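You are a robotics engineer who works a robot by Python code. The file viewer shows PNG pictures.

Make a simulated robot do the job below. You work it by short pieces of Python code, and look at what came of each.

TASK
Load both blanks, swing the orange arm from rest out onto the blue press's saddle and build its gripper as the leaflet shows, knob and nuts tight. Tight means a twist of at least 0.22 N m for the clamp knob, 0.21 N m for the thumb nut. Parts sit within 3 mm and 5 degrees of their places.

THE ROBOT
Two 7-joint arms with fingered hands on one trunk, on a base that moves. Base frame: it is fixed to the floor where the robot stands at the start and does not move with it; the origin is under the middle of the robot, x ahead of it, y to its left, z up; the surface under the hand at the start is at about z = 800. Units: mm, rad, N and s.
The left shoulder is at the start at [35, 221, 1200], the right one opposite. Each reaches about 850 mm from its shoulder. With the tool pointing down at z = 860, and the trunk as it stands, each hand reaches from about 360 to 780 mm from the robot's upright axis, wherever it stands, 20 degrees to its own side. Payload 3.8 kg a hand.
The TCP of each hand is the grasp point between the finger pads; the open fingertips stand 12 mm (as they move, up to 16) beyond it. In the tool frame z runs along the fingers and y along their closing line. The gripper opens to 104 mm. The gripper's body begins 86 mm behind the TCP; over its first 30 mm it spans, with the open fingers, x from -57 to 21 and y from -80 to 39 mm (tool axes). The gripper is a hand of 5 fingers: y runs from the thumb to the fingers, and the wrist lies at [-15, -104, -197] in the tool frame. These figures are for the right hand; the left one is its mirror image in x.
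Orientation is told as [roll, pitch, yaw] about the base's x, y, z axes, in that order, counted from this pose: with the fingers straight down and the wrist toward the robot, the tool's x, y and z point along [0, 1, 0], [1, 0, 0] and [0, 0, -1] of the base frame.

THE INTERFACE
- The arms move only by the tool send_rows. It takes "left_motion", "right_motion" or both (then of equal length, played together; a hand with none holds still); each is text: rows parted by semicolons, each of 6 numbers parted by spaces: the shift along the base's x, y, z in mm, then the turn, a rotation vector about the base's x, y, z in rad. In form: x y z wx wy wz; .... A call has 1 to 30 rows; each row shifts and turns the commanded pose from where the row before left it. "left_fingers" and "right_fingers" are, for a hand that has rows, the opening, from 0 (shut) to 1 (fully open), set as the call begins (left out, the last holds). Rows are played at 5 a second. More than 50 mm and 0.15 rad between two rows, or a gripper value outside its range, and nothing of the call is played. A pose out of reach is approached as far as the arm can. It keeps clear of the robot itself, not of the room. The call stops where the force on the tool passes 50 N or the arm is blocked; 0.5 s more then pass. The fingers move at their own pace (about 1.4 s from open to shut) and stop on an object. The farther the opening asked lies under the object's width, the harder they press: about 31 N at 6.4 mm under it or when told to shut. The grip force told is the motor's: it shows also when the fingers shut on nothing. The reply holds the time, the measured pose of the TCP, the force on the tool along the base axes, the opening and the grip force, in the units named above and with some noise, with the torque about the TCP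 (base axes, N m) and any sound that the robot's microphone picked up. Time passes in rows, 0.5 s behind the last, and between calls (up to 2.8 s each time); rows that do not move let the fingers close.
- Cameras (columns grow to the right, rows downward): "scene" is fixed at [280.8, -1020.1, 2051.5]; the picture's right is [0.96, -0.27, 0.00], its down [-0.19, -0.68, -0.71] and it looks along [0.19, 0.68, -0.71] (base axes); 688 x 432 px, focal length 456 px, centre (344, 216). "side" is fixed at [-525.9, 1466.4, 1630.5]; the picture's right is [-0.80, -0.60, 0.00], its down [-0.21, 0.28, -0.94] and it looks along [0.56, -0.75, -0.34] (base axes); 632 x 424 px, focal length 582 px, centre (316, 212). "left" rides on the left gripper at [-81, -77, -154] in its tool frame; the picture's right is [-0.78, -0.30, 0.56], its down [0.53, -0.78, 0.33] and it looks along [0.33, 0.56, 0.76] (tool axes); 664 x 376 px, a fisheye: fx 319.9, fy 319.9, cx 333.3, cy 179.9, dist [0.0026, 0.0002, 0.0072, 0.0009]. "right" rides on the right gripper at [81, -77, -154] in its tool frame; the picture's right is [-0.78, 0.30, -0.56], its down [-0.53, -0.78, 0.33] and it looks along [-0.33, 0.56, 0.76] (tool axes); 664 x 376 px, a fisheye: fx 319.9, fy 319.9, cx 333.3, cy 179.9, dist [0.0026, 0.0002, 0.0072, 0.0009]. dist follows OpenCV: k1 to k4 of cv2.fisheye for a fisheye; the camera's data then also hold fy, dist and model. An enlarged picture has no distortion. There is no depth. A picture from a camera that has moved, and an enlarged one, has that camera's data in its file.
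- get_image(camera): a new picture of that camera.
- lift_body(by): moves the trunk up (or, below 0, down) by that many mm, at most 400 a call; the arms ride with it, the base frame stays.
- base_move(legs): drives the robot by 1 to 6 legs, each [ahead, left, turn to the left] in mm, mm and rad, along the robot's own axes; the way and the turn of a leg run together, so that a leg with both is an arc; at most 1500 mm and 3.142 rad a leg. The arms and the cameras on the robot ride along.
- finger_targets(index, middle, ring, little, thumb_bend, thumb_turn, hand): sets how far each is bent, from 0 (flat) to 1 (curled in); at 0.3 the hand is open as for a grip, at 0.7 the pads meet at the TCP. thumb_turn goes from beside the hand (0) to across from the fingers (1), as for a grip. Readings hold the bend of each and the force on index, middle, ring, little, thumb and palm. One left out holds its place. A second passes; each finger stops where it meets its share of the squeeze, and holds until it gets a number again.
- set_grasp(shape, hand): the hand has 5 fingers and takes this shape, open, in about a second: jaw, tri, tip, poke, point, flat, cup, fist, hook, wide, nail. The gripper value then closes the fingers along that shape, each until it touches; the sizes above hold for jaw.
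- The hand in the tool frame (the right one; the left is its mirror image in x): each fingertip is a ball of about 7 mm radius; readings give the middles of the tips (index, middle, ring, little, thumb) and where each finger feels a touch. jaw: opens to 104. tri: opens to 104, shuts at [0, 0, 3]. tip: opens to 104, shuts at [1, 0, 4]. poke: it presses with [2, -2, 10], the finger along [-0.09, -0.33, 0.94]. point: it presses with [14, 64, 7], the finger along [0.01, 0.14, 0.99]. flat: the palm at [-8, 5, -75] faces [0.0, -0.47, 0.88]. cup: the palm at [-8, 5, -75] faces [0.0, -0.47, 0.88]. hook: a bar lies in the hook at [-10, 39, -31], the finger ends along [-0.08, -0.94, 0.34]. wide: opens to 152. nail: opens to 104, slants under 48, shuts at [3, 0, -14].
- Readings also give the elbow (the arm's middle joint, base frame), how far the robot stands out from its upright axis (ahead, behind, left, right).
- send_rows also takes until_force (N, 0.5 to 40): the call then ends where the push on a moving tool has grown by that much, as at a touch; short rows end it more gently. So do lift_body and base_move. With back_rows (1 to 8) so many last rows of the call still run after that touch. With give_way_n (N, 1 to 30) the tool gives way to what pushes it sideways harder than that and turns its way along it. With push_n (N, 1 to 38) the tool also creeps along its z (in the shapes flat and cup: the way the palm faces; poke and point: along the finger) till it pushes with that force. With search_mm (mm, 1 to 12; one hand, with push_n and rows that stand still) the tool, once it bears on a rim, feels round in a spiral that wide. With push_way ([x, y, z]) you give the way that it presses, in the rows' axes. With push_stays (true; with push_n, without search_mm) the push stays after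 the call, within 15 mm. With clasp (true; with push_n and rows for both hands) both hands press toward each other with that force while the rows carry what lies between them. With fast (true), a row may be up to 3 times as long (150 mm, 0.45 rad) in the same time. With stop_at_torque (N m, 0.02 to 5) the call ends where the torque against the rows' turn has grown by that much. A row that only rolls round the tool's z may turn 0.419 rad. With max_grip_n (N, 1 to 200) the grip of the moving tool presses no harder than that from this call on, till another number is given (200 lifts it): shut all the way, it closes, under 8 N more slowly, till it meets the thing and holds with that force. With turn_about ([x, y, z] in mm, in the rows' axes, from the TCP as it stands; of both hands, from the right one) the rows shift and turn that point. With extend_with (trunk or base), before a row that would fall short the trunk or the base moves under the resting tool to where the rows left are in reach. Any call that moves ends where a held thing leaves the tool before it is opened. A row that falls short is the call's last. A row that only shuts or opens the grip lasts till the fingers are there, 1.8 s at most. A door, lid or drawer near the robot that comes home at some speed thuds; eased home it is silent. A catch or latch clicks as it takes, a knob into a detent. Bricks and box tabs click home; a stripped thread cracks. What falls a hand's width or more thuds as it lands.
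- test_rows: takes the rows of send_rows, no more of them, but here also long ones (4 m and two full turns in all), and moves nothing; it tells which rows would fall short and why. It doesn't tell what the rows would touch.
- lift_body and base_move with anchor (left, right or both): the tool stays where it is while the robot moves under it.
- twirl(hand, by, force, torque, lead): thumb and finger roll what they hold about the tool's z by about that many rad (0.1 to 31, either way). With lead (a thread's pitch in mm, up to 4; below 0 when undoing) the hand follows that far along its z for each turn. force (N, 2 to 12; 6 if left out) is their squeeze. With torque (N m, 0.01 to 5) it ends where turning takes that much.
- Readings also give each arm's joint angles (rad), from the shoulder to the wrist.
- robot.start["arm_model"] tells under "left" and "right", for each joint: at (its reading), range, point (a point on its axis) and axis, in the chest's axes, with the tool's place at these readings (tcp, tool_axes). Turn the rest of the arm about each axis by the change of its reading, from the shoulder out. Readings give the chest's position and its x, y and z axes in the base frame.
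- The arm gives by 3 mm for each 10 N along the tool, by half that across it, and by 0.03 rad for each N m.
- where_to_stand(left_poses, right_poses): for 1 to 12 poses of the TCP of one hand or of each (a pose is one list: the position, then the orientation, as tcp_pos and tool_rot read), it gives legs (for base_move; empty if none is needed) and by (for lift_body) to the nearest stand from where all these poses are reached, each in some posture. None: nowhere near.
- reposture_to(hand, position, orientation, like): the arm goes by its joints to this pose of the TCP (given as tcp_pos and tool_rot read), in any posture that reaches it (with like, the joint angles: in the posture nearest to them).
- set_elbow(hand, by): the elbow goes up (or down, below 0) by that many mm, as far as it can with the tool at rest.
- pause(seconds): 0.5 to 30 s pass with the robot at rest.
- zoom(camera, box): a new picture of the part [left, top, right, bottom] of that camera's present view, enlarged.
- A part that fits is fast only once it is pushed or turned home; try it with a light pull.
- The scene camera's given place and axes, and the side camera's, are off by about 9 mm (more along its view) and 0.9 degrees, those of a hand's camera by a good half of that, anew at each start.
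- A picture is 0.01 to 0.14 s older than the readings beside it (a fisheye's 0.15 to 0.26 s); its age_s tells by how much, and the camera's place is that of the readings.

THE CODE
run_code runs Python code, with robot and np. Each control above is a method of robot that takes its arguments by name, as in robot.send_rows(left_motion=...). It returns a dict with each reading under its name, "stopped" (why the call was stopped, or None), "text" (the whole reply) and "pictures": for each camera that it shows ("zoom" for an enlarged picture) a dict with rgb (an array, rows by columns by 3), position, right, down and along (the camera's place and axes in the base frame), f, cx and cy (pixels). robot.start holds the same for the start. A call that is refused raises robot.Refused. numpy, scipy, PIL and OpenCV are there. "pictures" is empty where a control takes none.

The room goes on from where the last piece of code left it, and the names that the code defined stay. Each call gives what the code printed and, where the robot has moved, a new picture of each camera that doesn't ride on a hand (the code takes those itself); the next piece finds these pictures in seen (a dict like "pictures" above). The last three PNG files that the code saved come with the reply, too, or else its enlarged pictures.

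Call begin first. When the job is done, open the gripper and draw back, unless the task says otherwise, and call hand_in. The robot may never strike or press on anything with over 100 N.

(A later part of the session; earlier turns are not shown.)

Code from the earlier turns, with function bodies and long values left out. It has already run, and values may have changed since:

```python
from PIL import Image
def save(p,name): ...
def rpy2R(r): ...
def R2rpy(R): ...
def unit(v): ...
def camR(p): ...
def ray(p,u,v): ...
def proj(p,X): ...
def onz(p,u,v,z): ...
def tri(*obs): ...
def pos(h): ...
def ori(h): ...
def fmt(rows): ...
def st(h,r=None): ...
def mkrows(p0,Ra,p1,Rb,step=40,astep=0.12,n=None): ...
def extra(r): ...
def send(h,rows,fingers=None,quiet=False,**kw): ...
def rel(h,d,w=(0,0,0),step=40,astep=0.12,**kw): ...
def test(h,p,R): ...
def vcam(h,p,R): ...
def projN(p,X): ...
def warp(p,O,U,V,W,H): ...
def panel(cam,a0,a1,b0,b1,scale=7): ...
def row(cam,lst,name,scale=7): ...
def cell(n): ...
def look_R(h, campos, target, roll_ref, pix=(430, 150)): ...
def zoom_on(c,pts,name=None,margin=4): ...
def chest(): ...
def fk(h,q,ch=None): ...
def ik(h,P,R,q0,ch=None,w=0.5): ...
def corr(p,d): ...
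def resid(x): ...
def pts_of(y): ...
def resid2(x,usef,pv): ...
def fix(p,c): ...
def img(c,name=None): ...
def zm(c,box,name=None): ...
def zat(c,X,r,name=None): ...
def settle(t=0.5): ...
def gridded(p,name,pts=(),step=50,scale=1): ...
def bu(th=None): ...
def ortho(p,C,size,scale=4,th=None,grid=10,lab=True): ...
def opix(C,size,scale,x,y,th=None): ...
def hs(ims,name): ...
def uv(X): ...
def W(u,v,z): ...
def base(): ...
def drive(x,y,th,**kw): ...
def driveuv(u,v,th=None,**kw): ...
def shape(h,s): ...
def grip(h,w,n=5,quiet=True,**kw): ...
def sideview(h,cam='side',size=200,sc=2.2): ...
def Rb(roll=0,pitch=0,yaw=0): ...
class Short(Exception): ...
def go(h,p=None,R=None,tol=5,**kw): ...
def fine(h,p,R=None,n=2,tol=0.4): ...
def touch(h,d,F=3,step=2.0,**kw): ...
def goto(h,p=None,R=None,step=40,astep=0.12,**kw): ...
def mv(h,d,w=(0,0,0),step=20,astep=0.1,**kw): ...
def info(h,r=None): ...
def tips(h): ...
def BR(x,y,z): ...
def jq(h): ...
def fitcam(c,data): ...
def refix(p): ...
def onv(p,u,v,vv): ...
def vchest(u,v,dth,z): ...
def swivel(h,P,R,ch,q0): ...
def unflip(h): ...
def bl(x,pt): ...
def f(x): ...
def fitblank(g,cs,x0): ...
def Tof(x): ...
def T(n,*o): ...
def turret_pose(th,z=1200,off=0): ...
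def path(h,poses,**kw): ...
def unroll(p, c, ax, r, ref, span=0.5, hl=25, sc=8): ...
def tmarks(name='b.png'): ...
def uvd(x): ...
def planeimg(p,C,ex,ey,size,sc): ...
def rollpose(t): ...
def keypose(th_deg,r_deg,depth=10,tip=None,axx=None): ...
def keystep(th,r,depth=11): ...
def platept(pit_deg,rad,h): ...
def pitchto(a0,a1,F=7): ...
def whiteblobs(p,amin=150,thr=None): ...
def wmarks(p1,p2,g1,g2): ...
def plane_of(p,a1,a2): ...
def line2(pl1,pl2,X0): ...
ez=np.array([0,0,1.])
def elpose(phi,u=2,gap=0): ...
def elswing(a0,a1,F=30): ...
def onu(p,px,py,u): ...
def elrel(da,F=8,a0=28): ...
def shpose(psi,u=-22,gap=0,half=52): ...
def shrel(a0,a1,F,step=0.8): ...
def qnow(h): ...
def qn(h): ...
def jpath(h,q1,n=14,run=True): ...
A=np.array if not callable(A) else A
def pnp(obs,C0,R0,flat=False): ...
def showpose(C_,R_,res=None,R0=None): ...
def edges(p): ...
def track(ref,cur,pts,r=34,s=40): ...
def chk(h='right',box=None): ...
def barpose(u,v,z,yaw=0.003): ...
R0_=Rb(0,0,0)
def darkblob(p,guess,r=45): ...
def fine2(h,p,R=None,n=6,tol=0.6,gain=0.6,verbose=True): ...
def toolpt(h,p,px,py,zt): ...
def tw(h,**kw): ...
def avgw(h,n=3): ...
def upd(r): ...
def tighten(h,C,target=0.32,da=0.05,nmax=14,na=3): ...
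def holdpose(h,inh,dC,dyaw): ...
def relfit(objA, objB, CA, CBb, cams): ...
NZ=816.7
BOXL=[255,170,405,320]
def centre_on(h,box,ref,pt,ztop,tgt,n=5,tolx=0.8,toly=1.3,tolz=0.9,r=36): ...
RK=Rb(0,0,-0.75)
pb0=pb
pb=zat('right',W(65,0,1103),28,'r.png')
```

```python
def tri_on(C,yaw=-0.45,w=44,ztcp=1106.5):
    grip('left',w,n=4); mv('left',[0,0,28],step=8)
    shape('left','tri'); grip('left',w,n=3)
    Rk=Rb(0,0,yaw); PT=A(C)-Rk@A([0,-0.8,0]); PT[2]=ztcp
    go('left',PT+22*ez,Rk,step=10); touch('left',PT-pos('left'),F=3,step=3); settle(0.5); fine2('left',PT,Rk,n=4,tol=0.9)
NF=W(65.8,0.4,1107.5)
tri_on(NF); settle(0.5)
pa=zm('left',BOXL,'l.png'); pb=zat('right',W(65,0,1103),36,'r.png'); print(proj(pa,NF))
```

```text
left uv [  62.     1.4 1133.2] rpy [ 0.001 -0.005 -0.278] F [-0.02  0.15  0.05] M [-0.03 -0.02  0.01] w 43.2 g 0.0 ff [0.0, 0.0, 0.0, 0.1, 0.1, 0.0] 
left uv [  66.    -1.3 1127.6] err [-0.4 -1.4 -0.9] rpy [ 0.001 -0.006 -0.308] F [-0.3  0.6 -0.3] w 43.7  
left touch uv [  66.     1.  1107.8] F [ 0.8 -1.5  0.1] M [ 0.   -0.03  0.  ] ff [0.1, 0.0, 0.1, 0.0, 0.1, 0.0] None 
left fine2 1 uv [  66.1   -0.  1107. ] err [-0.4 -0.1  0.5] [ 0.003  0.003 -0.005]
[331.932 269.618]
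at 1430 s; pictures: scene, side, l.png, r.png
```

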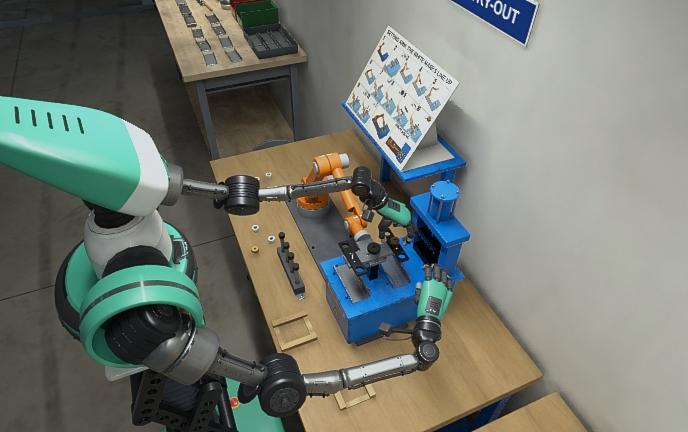

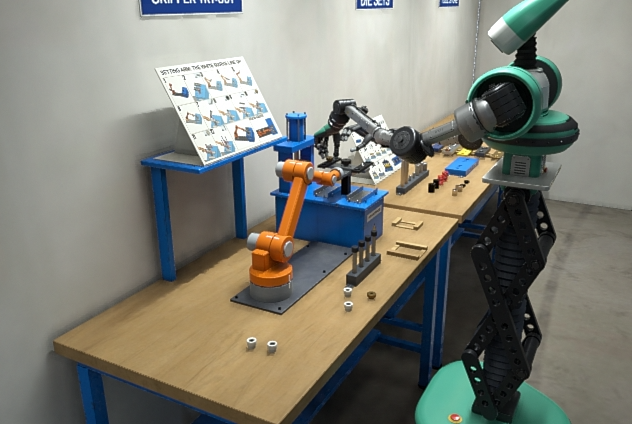

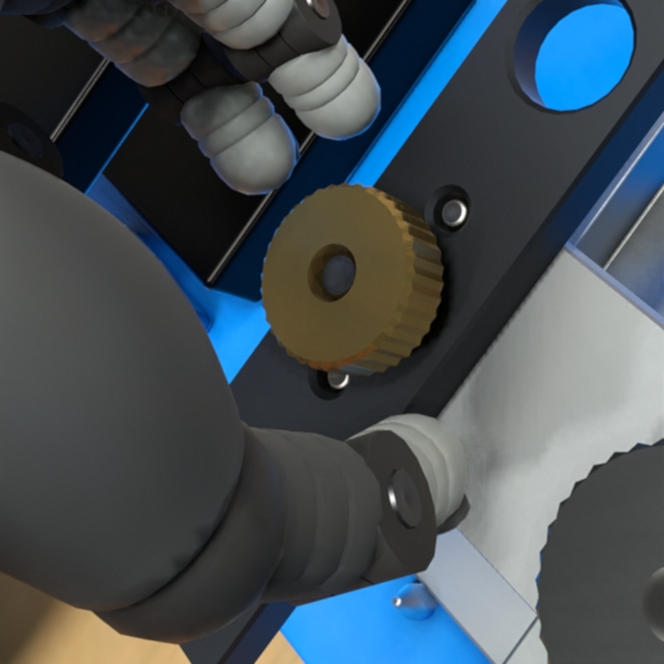

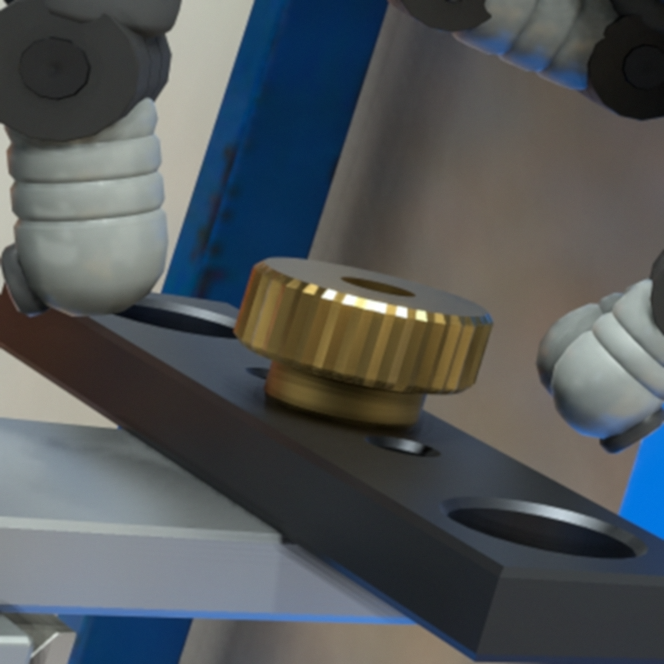

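```python
F0,M0=avgw('left',3); print('zero',F0,M0)
grip('left',10,n=8,max_grip_n=24); info('left'); tips('left')
tighten('left',NF,target=0.32,nmax=9,da=0.11,na=3); tips('left'); jq('left')
pb=zat('right',W(65,0,1103),36,'r.png')
```

```text
zero [ 0.033  0.267 -0.2  ] [-0.007 -0.007  0.007]
left uv [  66.     0.3 1106.6] rpy [ 0.001  0.004 -0.314] F [-0.4  0.7 -0.6] M [-0.02 -0.01  0.05] w 19.1 g 24.5 ff [9.8, 11.4, 0.1, 0.0, 21.3, 0.1] 
  tips [[-8.9, 15.9, 4.4], [8.9, 16.1, 3.9], [25.1, -5.6, -65.2], [36.2, -5.8, -69.6], [-1.0, -17.9, 3.2]] touch [[-6.4, 12.2, 4.4], [6.5, 12.6, 4.1], None, None, [0.3, -13.8, 3.0]]
0.11 first 0.11 twist 0.143 F [-1.1 -0.4  0.1] ff [9.7, 11.8, 0.0, 0.0, 23.0, 0.1] w 18.5 yaw -0.415 
0.22 first 0.18 twist 0.185 F [-2.5 -0.2 -0.1] ff [9.3, 12.5, 0.0, 0.1, 24.5, 0.0] w 18.5 yaw -0.527 
0.33 first 0.25 twist 0.252 F [-1.6 -0.1 -0.1] ff [9.2, 13.9, 0.1, 0.0, 24.7, 0.0] w 18.3 yaw -0.636 
0.44 first 0.19 twist 0.017 F [ 3.1  3.2 -0.3] ff [13.9, 7.3, 0.1, 0.1, 20.7, 0.1] w 17.8 yaw -0.748 
0.55 first 0.0 twist -0.039 F [4.5 5.7 0.1] ff [16.3, 8.7, 0.0, 0.0, 22.0, 0.0] w 16.9 yaw -0.862 
0.66 first -0.01 twist 0.045 F [6.5 5.9 1. ] ff [16.7, 9.9, 0.0, 0.0, 20.8, 0.0] w 17.1 yaw -0.967 
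0.77 first 0.21 twist 0.201 F [9.1 5.5 1.3] ff [15.8, 7.8, 0.1, 0.0, 17.6, 0.0] w 16.3 yaw -1.071 
0.88 first 0.08 twist 0.122 F [18.6  4.6  1.7] ff [9.2, 10.3, 0.1, 0.0, 9.9, 0.1] w 13.1 yaw -1.099 
  tips [[-10.2, 18.7, 4.8], [8.8, 9.9, 3.3], [25.1, -5.6, -65.2], [36.2, -5.8, -69.6], [6.0, -13.2, 2.6]] touch [[-9.5, 15.1, 5.4], [5.3, 8.2, 2.9], None, None, [3.3, -8.0, 2.0]]
   left q [1.401, -0.127, -0.656, 0.148, 1.199, -1.203, -1.154] elbow uv [-281.  161. 1347.] chest [-601.   -9. 1373.]
at 1454 s; pictures: scene, side, r.png
```

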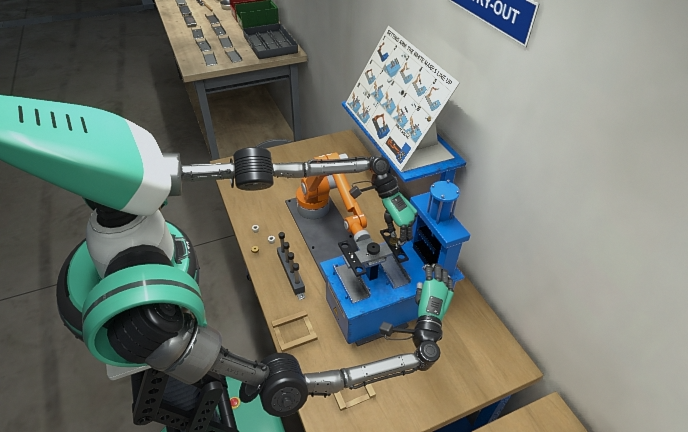

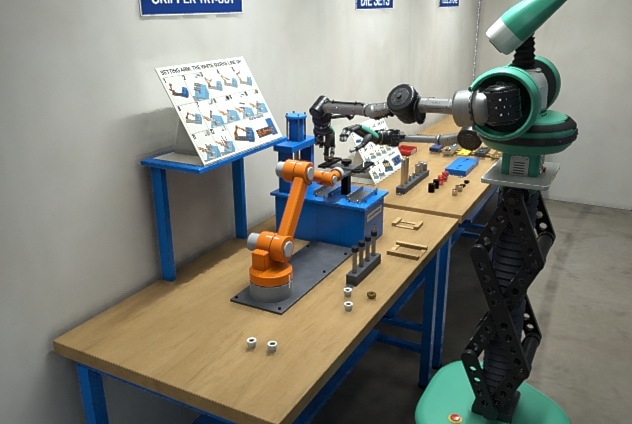

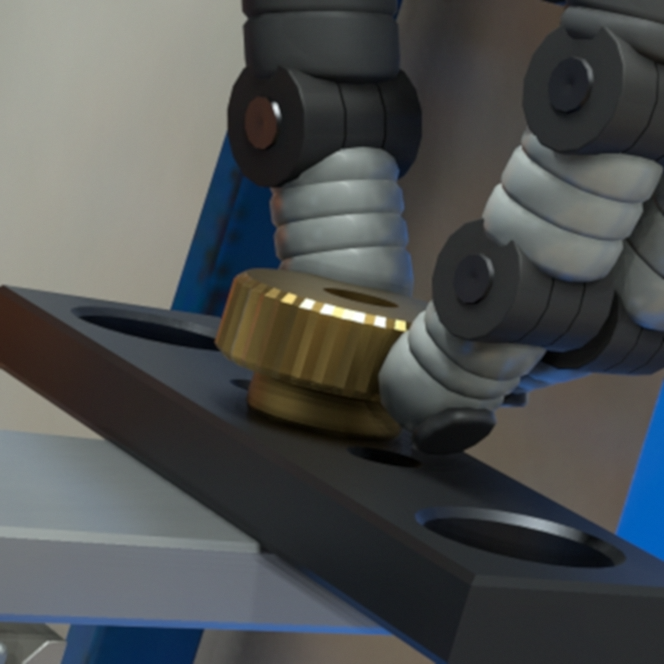

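```python
grip('left',44,n=5); info('left'); tips('left')
mv('left',[0,0,25],step=5); go('left',W(50,10,1140),Rb(0,0,-0.6),step=8); jq('left'); settle(0.5)
pb=zat('right',W(20,0,1085),70,'r.png'); a2=zat('side',W(-66,513,860),40,'s.png'); pa=zat('left',W(20,0,1085),80,'l.png')
```

```text
left uv [  66.9    1.9 1108.2] rpy [ 0.015  0.001 -1.097] F [-0.3  0.5  0.1] M [-0.01  0.02 -0.01] w 43.9 g 0.2 ff [0.1, 0.1, 0.1, 0.0, 0.1, 0.1] 
  tips [[-9.2, 28.8, 4.2], [8.4, 29.4, 4.5], [25.1, -7.3, -56.1], [35.5, -7.1, -61.7], [0.2, -29.4, 2.7]] touch None
left uv [  62.6   -0.7 1131.1] rpy [ 0.002  0.002 -1.106] F [ 0.3  -0.45 -0.04] M [ 0.02 -0.01 -0.01] w 43.9 g 0.0 ff [0.1, 0.0, 0.1, 0.0, 0.0, 0.0] 
left uv [  50.4   10.1 1141.1] err [0.4 0.1 1.1] rpy [-0.003 -0.001 -0.463] F [-0.1  0.1  0.7] w 43.9  
   left q [1.066, 0.178, -0.752, 1.136, 0.778, -1.257, -0.003] elbow uv [-300.  247. 1254.] chest [-605.   -9. 1372.]
at 1460 s; pictures: scene, side, r.png, s.png, l.png
```

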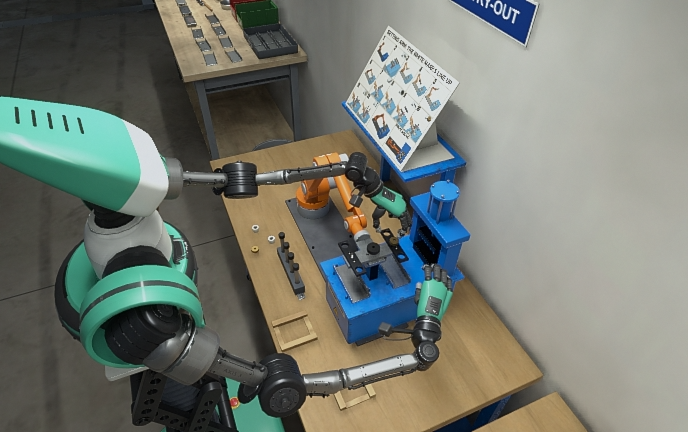

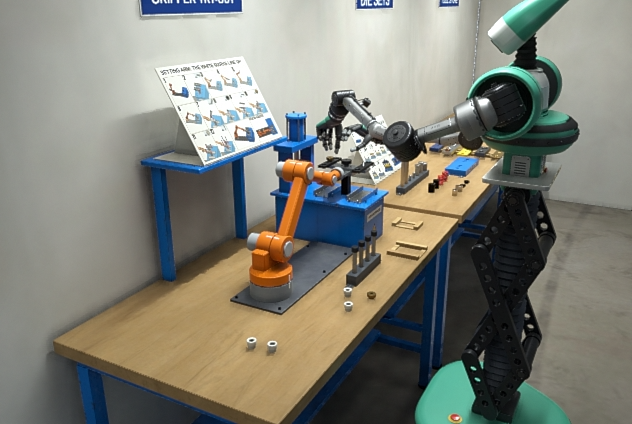

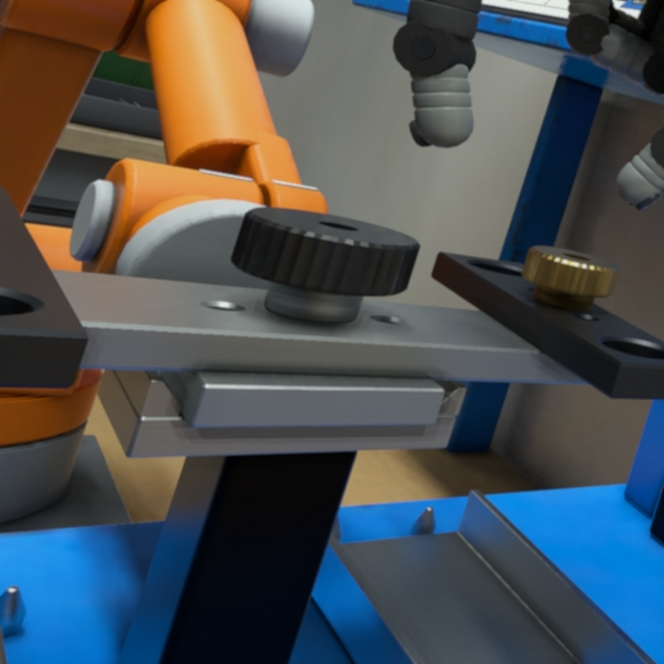

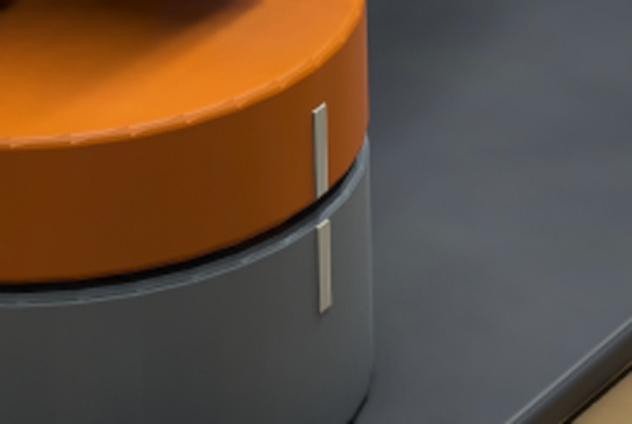

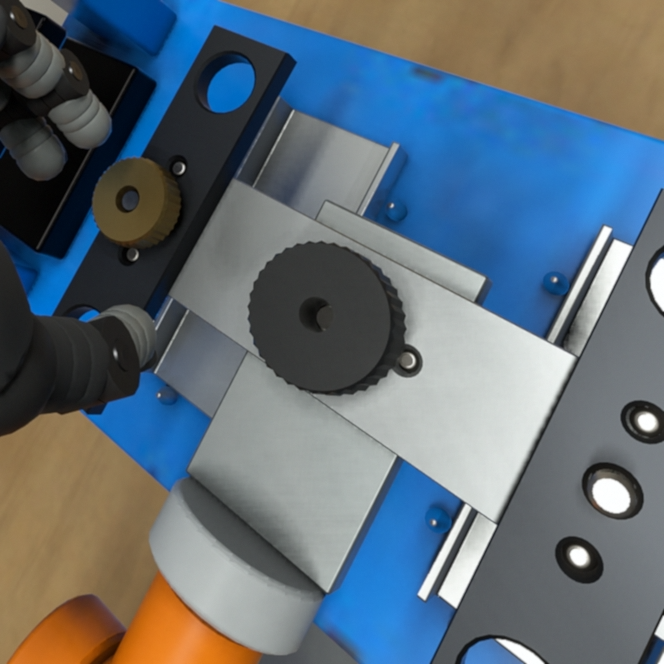

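```python
driveuv(-552,-10); settle(0.5)
Rk=Rb(0,0,0.0); go('left',W(64,1,1135),Rk,step=8); settle(0.5); jq('left')
pa=zm('left',BOXL,'l.png'); pb=zat('right',W(65,0,1103),30,'r.png')
```

```text
base [  61.6   -301.5      0.144] uv [-550.154   -9.826    0.   ]  None
left uv [  64.3    1.  1136.1] err [0.3 0.1 1.1] rpy [-0.004 -0.003  0.141] F [ 1.5 -0.8 -0.2] w 43.9  
   left q [1.025, 0.106, -0.819, 1.248, 0.347, -1.442, 0.719] elbow uv [-280.  224. 1237.] chest [-582.  -10. 1373.]
at 1464 s; pictures: scene, side, l.png, r.png
```

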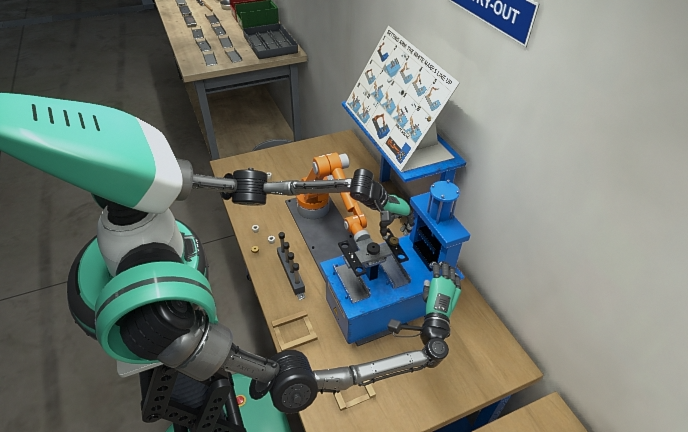

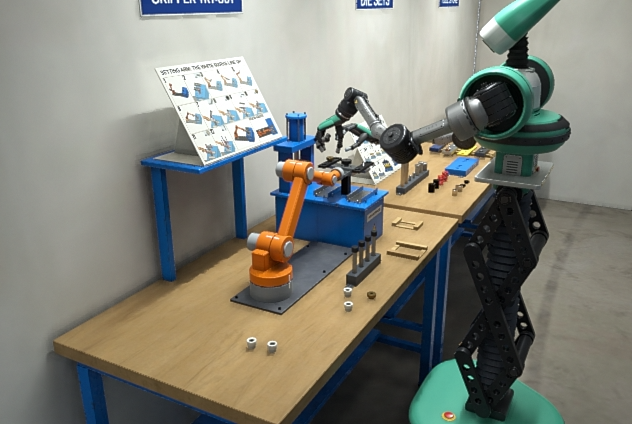

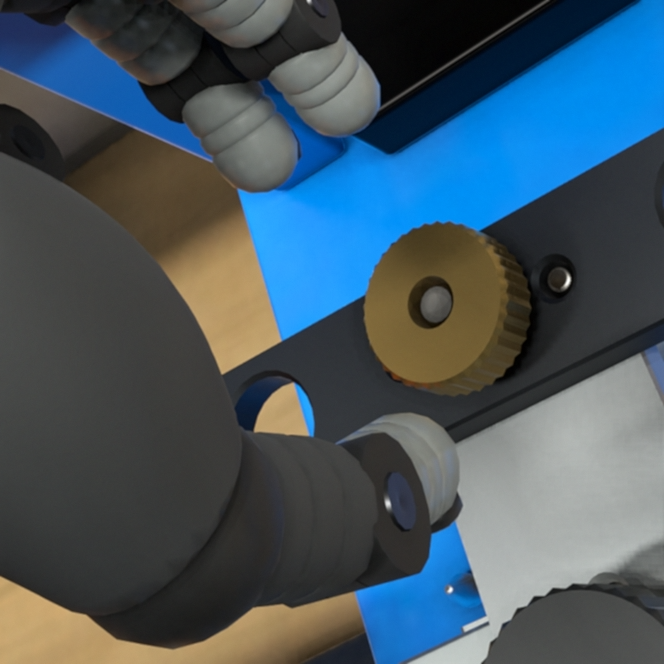

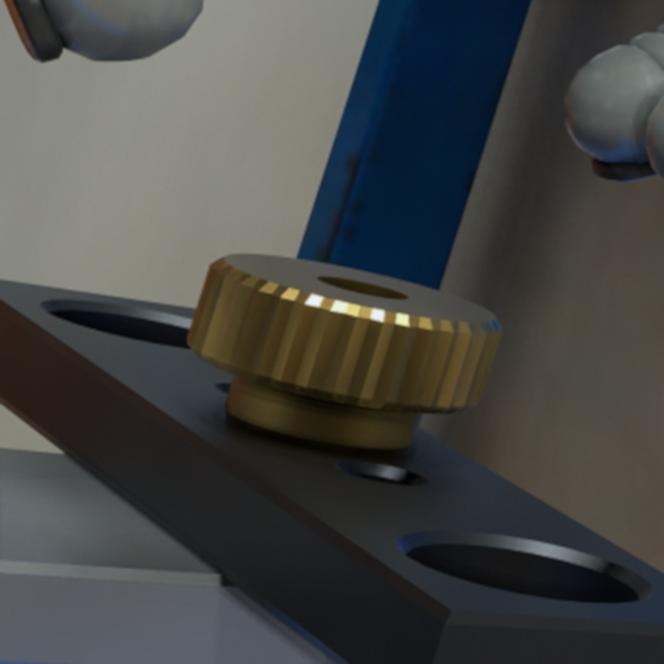

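```python
NF=T('nut',(pa,430,302),(pb,363,288))
Rk=Rb(0,0,0.0); PT=NF-Rk@A([0.5,-0.8,0]); PT[2]=NF[2]-1.2
grip('left',40,n=3)
go('left',PT+18*ez,Rk,step=6); touch('left',PT-pos('left'),F=3,step=3); settle(0.5); fine2('left',PT,Rk,n=4,tol=0.9)
grip('left',0,n=8,max_grip_n=200); info('left'); tips('left')
pb0=zat('right',W(65,0,1103),24)
```

```text
nut [  64.3   -0.3 1107. ] [0.0, 0.0]
left uv [  65.7   -0.2 1123.6] err [ 0.5  0.7 -0.2] rpy [0.009 0.002 0.139] F [-0.5  1.2 -0.2] w 40.4  
left touch uv [  64.9   -0.6 1105.1] F [-0.7 -1.   0.4] M [-0.03  0.02 -0.02] ff [0.0, 0.0, 0.0, 0.1, 0.0, 0.0] None 
left fine2 1 uv [  65.6   -0.6 1105.2] err [ 0.4  0.2 -0.6] [ 0.     0.005 -0.001]
left uv [  65.6   -0.5 1105.1] rpy [0.001 0.003 0.139] F [-0.4 -0.2  0.2] M [-0.02 -0.01  0.01] w 16.6 g 21.6 ff [10.1, 11.0, 0.0, 0.1, 20.4, 0.0] 
  tips [[-8.5, 14.0, 4.3], [8.1, 16.2, 4.2], [24.8, -4.7, -64.6], [37.7, -5.2, -71.0], [0.4, -18.1, 3.3]] touch [[-7.4, 11.0, 3.2], [6.1, 11.9, 3.7], None, None, [-0.1, -13.6, 2.8]]
at 1472 s; pictures: scene, side, 1853_zoom.png
```

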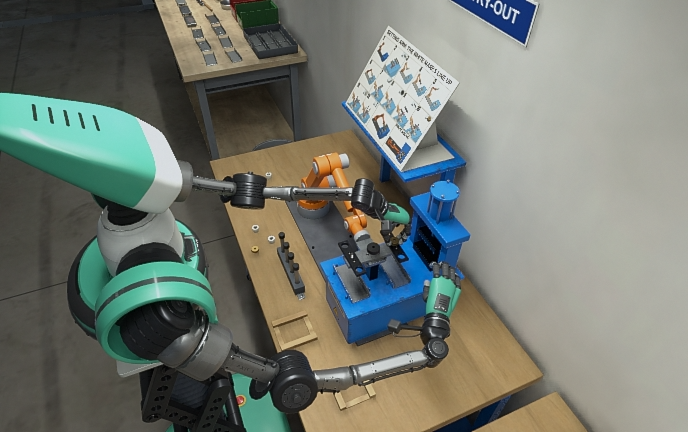

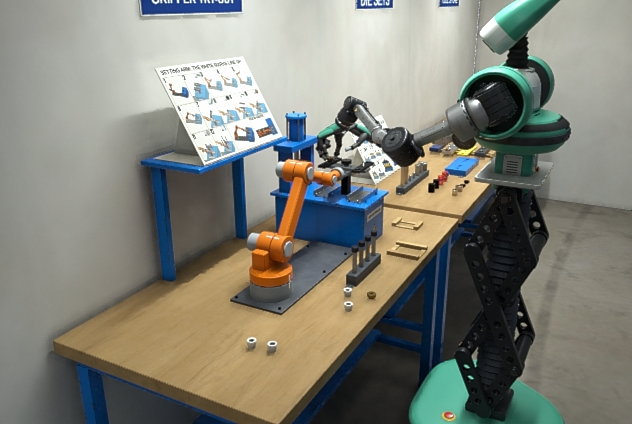

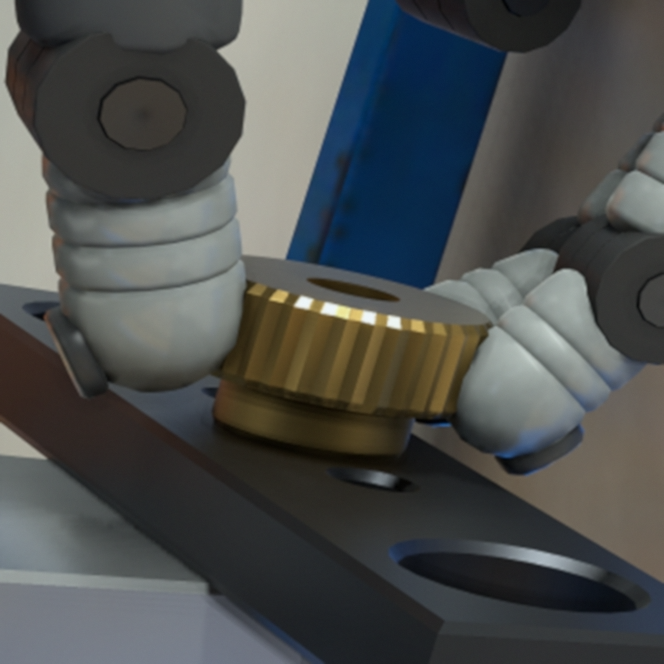

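```python
BOXN=None
def knurl(C):
    p=zat('right',A(C)-5*ez,24); x,y=proj(p,A(C)-5*ez); return p['rgb'][int(y)-90:int(y)+70,int(x)-130:int(x)+130]
ims=[knurl(NF)]; best=0
for i in range(6):
    tz=tighten('left',NF,target=9,nmax=1,da=0.07,na=3); tips('left'); ims.append(knurl(NF))
    if tz>0.32 or tz<best-0.08: break
    best=max(best,tz)
Image.fromarray(np.vstack(ims)).resize((520,320*len(ims))).save('a.png')
```

```text
0.07 first 0.02 twist 0.061 F [-1.6  1.6  0.7] ff [12.7, 20.8, 0.0, 0.0, 28.3, 0.0] w 14.0 yaw 0.076 
  tips [[-13.7, 11.1, 3.4], [10.1, 15.4, 3.7], [25.5, -4.3, -65.8], [37.7, -5.2, -71.0], [-1.3, -17.2, 1.7]] touch [[-9.9, 9.2, 3.1], [8.5, 12.2, 3.7], None, None, [-0.3, -12.5, 2.1]]
0.07 first 0.13 twist 0.115 F [-3.  -1.4  0.4] ff [23.9, 27.7, 0.1, 0.0, 26.7, 0.0] w 12.8 yaw 0.007 
  tips [[-14.3, 8.1, 1.5], [13.0, 15.1, 4.6], [25.5, -4.3, -65.8], [37.7, -5.2, -71.0], [0.0, -16.2, 1.4]] touch [[-9.9, 6.9, 2.4], [10.4, 13.2, 4.2], None, None, [0.9, -12.5, 1.6]]
0.07 first 0.22 twist 0.217 F [-4.  -0.2  0.3] ff [22.8, 28.2, 0.0, 0.0, 27.4, 0.0] w 12.8 yaw -0.064 
  tips [[-14.3, 8.1, 1.5], [13.0, 15.1, 4.6], [25.5, -4.3, -65.8], [37.7, -5.2, -71.0], [-0.8, -16.3, 2.4]] touch [[-10.2, 5.7, 2.4], [9.6, 13.1, 4.3], None, None, [0.4, -12.2, 1.9]]
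0.07 first 0.28 twist 0.259 F [-3.7 -0.3  0.1] ff [22.5, 30.2, 0.0, 0.1, 29.1, 0.0] w 12.7 yaw -0.132 
  tips [[-13.0, 9.3, 2.1], [13.0, 15.1, 4.6], [25.5, -4.3, -65.8], [37.7, -5.2, -71.0], [-0.8, -16.3, 2.4]] touch [[-10.0, 7.0, 2.7], [10.5, 13.2, 3.8], None, None, [-0.1, -11.3, 2.2]]
0.07 first 0.29 twist 0.283 F [-3.9 -0.6  0.5] ff [22.5, 30.5, 0.0, 0.1, 29.9, 0.0] w 12.7 yaw -0.201 
  tips [[-13.0, 9.3, 2.1], [13.0, 15.1, 4.6], [25.5, -4.3, -65.8], [37.7, -5.2, -71.0], [-0.8, -16.3, 2.4]] touch [[-10.3, 6.7, 3.0], [10.4, 13.4, 4.1], None, None, [0.6, -10.6, 1.3]]
0.07 first 0.3 twist 0.244 F [-2.9 -2.6 -0.1] ff [18.0, 24.5, 0.0, 0.0, 31.0, 0.0] w 12.4 yaw -0.271 
  tips [[-9.9, 9.3, 2.9], [5.5, 18.4, 5.2], [25.5, -4.3, -65.8], [37.7, -5.2, -71.0], [3.8, -15.9, 1.6]] touch [[-6.1, 7.3, 3.2], [3.8, 14.9, 5.6], None, None, [3.4, -11.5, 3.2]]
at 1486 s; pictures: scene, side
```

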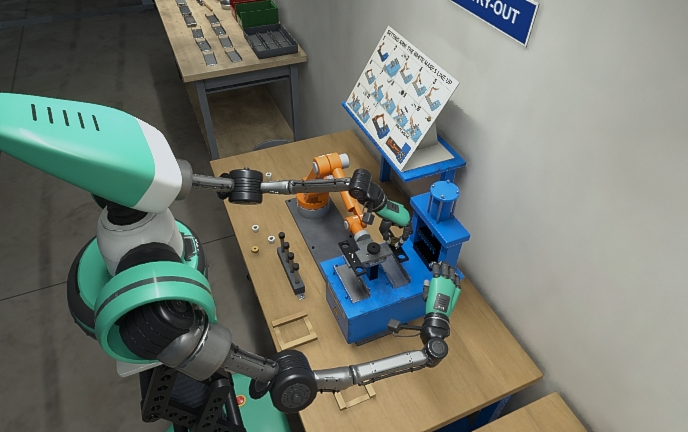

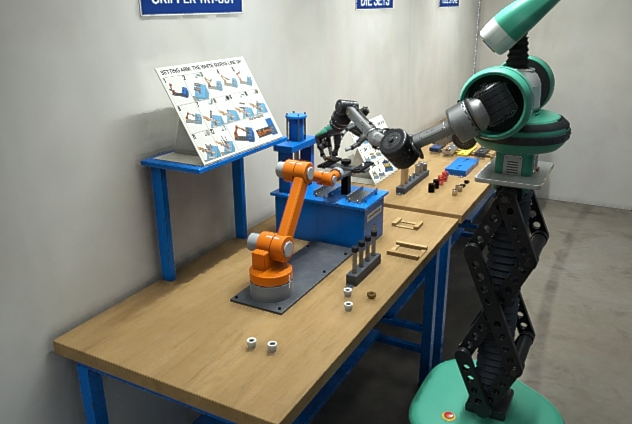

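```python
ims2=[np.pad(i,((0,160-i.shape[0]),(0,260-i.shape[1]),(0,0))) for i in ims]+[np.zeros((160,260,3),np.uint8)]
Image.fromarray(np.hstack([np.vstack(ims2[:4]),np.vstack(ims2[4:8])]).astype(np.uint8)).resize((1040,1280),Image.LANCZOS).save('b.png')
```

```text
at 1486 s; pictures: b.png
```

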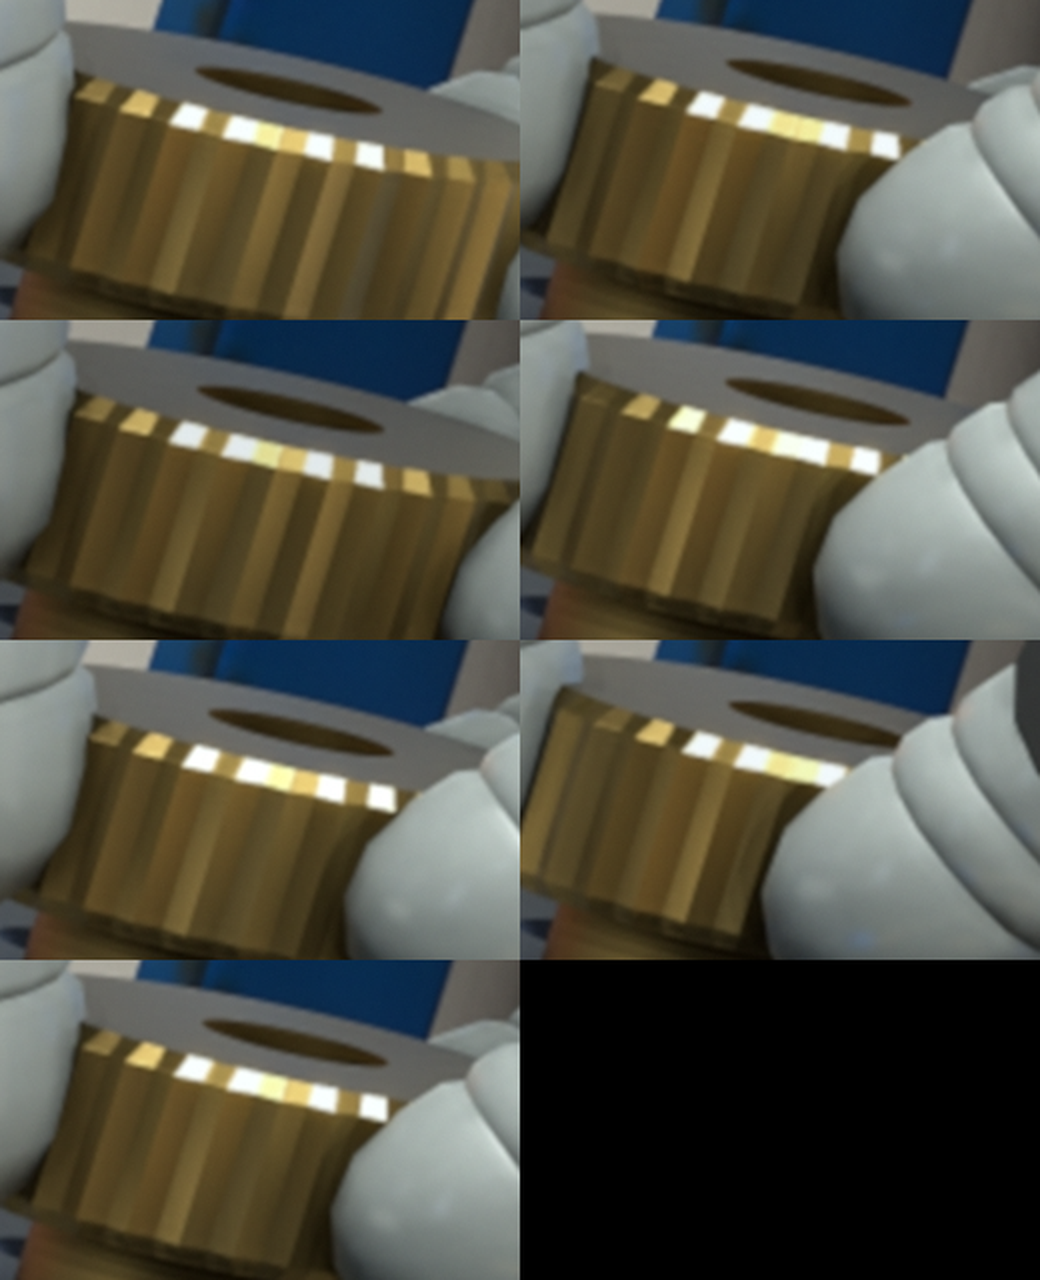

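```python
grip('left',42,n=5,max_grip_n=6); info('left'); mv('left',[0,0,35],step=7)
go('left',W(-110,130,1150),Rb(0,0,-0.3),step=20)
shape('left','tip'); grip('left',42,n=3)
go('left',W(-250,330,1020),R0_,step=25)
go('left',W(-274,385,880),R0_,step=20); 
go('left',W(-273,385,838),R0_,step=10); settle(0.5); jq('left')
c=zm('left',BOXL,'a.png'); print(proj(c,W(-274,385,NZ)))
```

```text
left uv [  63.1   -3.8 1104.3] rpy [-0.003 -0.003 -0.273] F [-0.4 -0.7 -0.2] M [-0.03 -0.02 -0.01] w 43.8 g 0.0 ff [0.0, 0.0, 0.0, 0.0, 0.0, 0.0] 
left uv [  62.5   -0.5 1140.6] rpy [-0.003  0.003 -0.282] F [0.13 0.04 0.2 ] M [-0.01 -0.02 -0.02] w 43.8 g 0.1 ff [0.1, 0.0, 0.0, 0.1, 0.1, 0.1] 
left uv [-108.6  129.1 1150.8] err [ 1.5 -0.7  0.8] rpy [ 0.002  0.002 -0.155] F [ 0.3  0.4 -0.6] w 43.8  
left uv [-249.6  331.4 1021.7] err [0.2 1.4 1.7] rpy [0.001 0.    0.139] F [ 0.1  0.3 -0.4] w 42.2  
left uv [-275.5  385.2  877.8] err [-1.6  0.  -2.2] rpy [0.001 0.    0.139] F [0.3 0.1 0.1] w 42.2  
left uv [-273.1  384.7  837.7] err [-0.  -0.3 -0.3] rpy [0.001 0.    0.139] F [ 0.  -0.4  0. ] w 42.2  
   left q [-0.74, 0.768, 0.112, 1.85, 0.545, -0.476, 0.248] elbow uv [-662.  418. 1202.] chest [-582.  -10. 1374.]
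[402.698 312.498]
at 1503 s; pictures: scene, side, a.png
```

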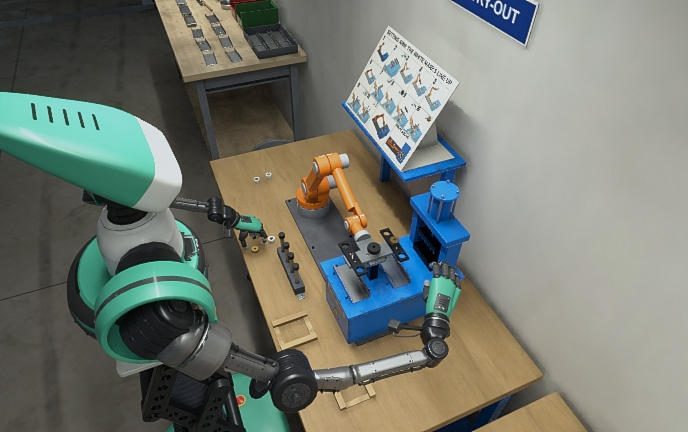

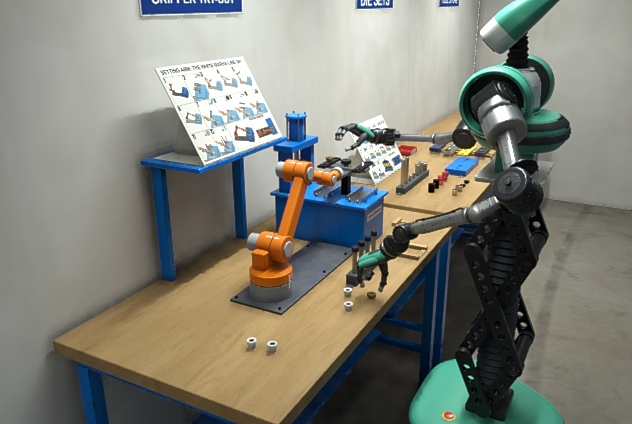

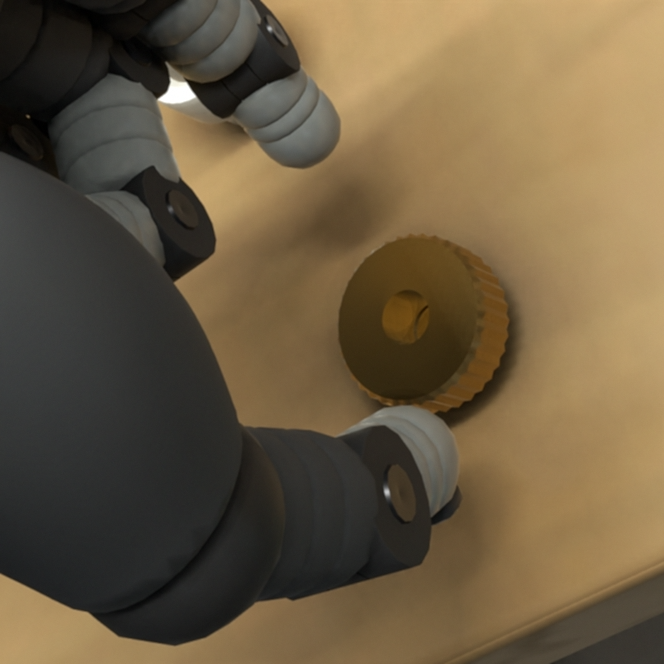

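```python
N1=onz(c,405.5,316.5,NZ); PG=N1+R0_@A([0,1.4,0]); PG[2]=815.7; print(uv(N1))
touch('left',PG-pos('left'),F=3,step=2)
c1_,q=centre_on('left',BOXL,c,(405.5,316.5),NZ,(0,-1.4,-1.2),tolx=1.1,toly=1.6,tolz=1.0)
grip('left',10,n=10,max_grip_n=6); info('left'); tips('left'); zpick=pos('left')[2]
mv('left',[0,0,12],step=4); settle(0.5); REF=zm('left',BOXL); hs([c1_['rgb'],REF['rgb']],'a.png'); t_=track(c1_,REF,[q]); print(t_); HP=[(q[0]+t_[0][0],q[1]+t_[0][1])]
pk=zat('side',pos('left'),35,'k.png')
```

```text
[-274.828  384.752  816.7  ]
left touch uv [-272.8  384.1  818. ] F [-0.3 -0.4  0.4] M [ 0.05  0.03 -0.03] ff [0.0, 0.0, 0.0, 0.0, 0.0, 0.0] None 
  centre 0 [335.5 294.5] 0.6 [1.1 0.1 2.7]
  centre 1 [327.5 291.5] 0.56 [ 0.4 -2.3 -1.2]
  centre 2 [329.5 276.5] 0.56 [ 0.7  2.  -0.6]
  centre 3 [338.5 285.5] 0.56 [-1.7 -1.4  1. ]
  centre 4 [329.5 278.5] 0.56 [1.3 0.6 1.1]
left uv [-272.2  384.4  816.4] rpy [0.001 0.    0.139] F [-0.1 -0.6  0.8] M [ 0.03 -0.06  0.  ] w 24.9 g 6.2 ff [5.0, 0.1, 0.1, 0.1, 5.0, 0.0] 
  tips [[-0.2, 17.7, 3.9], [8.7, -3.5, -57.5], [25.5, -3.9, -66.1], [37.3, -6.2, -71.3], [0.6, -20.0, 1.5]] touch [[-0.1, 13.2, 3.9], None, None, None, [-1.6, -14.3, 1.8]]
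left uv [-275.6  383.6  826.9] rpy [0.001 0.    0.139] F [-0.44  0.27 -0.62] M [ 0.01 -0.03 -0.02] w 24.9 g 6.2 ff [5.1, 0.0, 0.1, 0.0, 5.0, 0.0] 
[(-3, -3, 0.83)]
at 1516 s; pictures: scene, side, a.png, k.png
```

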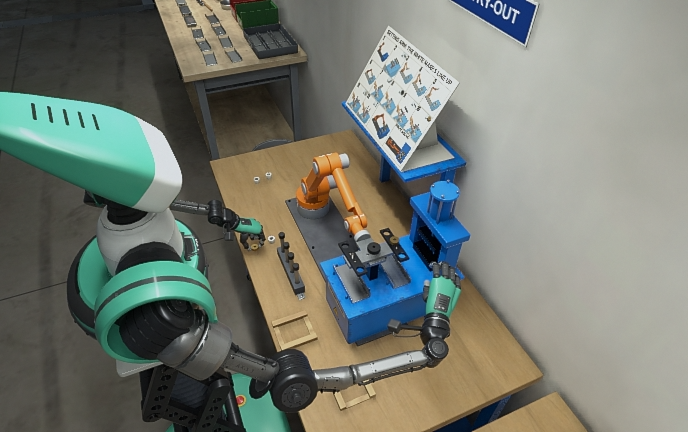

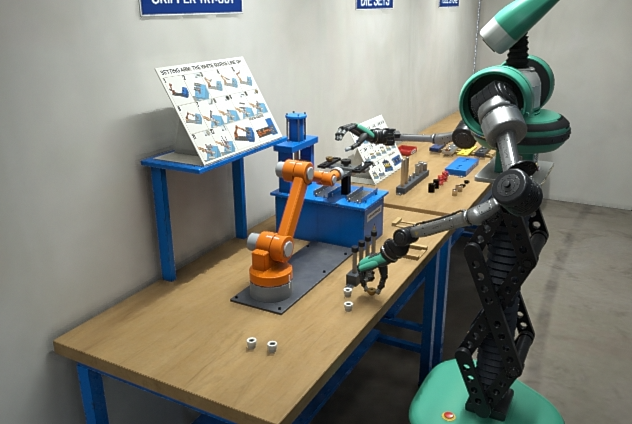

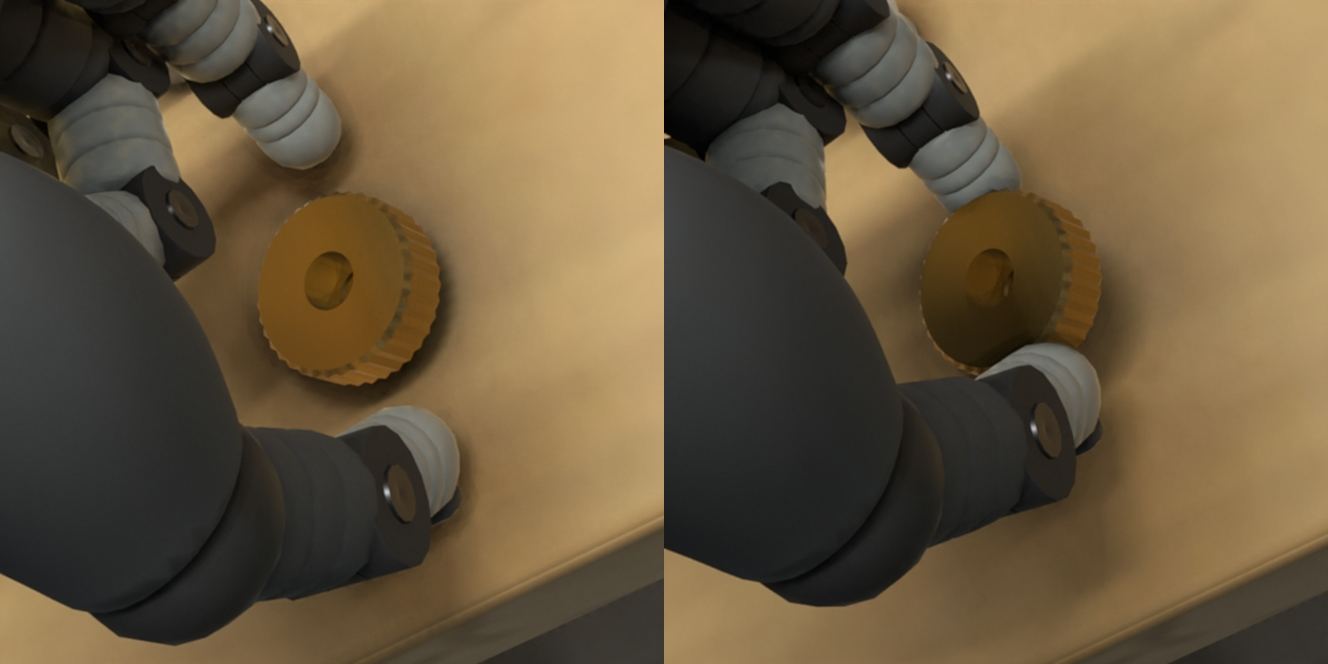

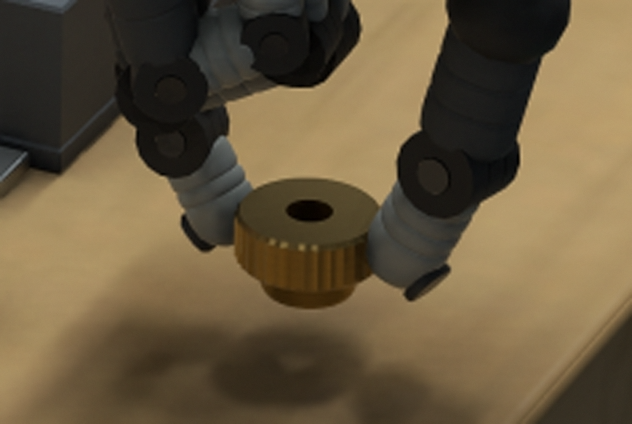

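```python
ok=True
for P_,R_ in ((W(-275,370,960),R0_),(W(-225,260,1080),Rb(0,0,-0.3)),(W(-130,110,1138),Rb(0,0,-0.6)),(W(-67,0,1130),RK)):
    go('left',P_,R_,step=12); c,m=chk('left',BOXL)
    if m>9: ok=False; break
jq('left')
P_,R_=look_R('right',W(-195,-270,1150),W(-66,0,1105),Rb(0.3,-0.8,0.5),pix=(200,200)); print(uv(P_),R2rpy(R_)); print(test('right',P_,R_)[:60])
if ok:
    go('right',P_,R_,step=20); jq('right'); settle(0.5)
    pb=zat('right',W(-67,0,1112),32,'r.png'); pa=zm('left',BOXL,'l.png')
```

```text
left uv [-272.5  368.7  959.9] err [ 2.6 -0.9 -0.1] rpy [0.001 0.    0.139] F [-0.3 -0.7 -0.5] w 23.5  
   shift [(-2, 3, 0.43)] ff [4.9, 0.0, 0.0, 0.0, 5.0, 0.0] w 23.5
left uv [-225.5  264.2 1081.6] err [-1.1  4.   1.6] rpy [-0.002 -0.005 -0.154] F [0.5 0.5 0. ] w 23.6  
   shift [(-2, 1, 0.81)] ff [5.3, 0.0, 0.0, 0.1, 5.3, 0.1] w 23.6
left uv [-131.6  108.2 1137. ] err [-1.3 -2.  -1. ] rpy [-0.001  0.004 -0.454] F [ 0.5 -0.9 -0.3] w 23.9  
   shift [(-2, 1, 0.76)] ff [5.4, 0.0, 0.1, 0.1, 5.4, 0.1] w 23.9
left uv [ -62.2   -0.1 1129.5] err [ 4.7  0.5 -0.5] rpy [ 0.    -0.003 -0.611] F [-0.5 -0.4 -0.2] w 23.9  
   shift [(-1, 0, 0.65)] ff [5.4, 0.1, 0.1, 0.1, 5.2, 0.0] w 23.9
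   left q [0.808, 0.424, -0.789, 1.794, 0.806, -1.384, 0.162] elbow uv [-328.  313. 1199.] chest [-582.  -10. 1373.]
[ -49.442 -151.328 1119.407] [ 0.587 -0.99   0.729]
every row is in reach
right fingertips at the last pose, as 
right uv [ -48.2 -150.1 1118. ] err [ 1.   1.3 -1.4] rpy [ 0.587 -0.987  0.729] F [0.  0.1 0.8] w 34.0  
   right q [0.176, 0.478, -0.101, 1.508, 2.176, -0.986, -1.262] elbow uv [-467. -365. 1118.] chest [-581.  -11. 1372.]
at 1531 s; pictures: scene, side, r.png, l.png
```

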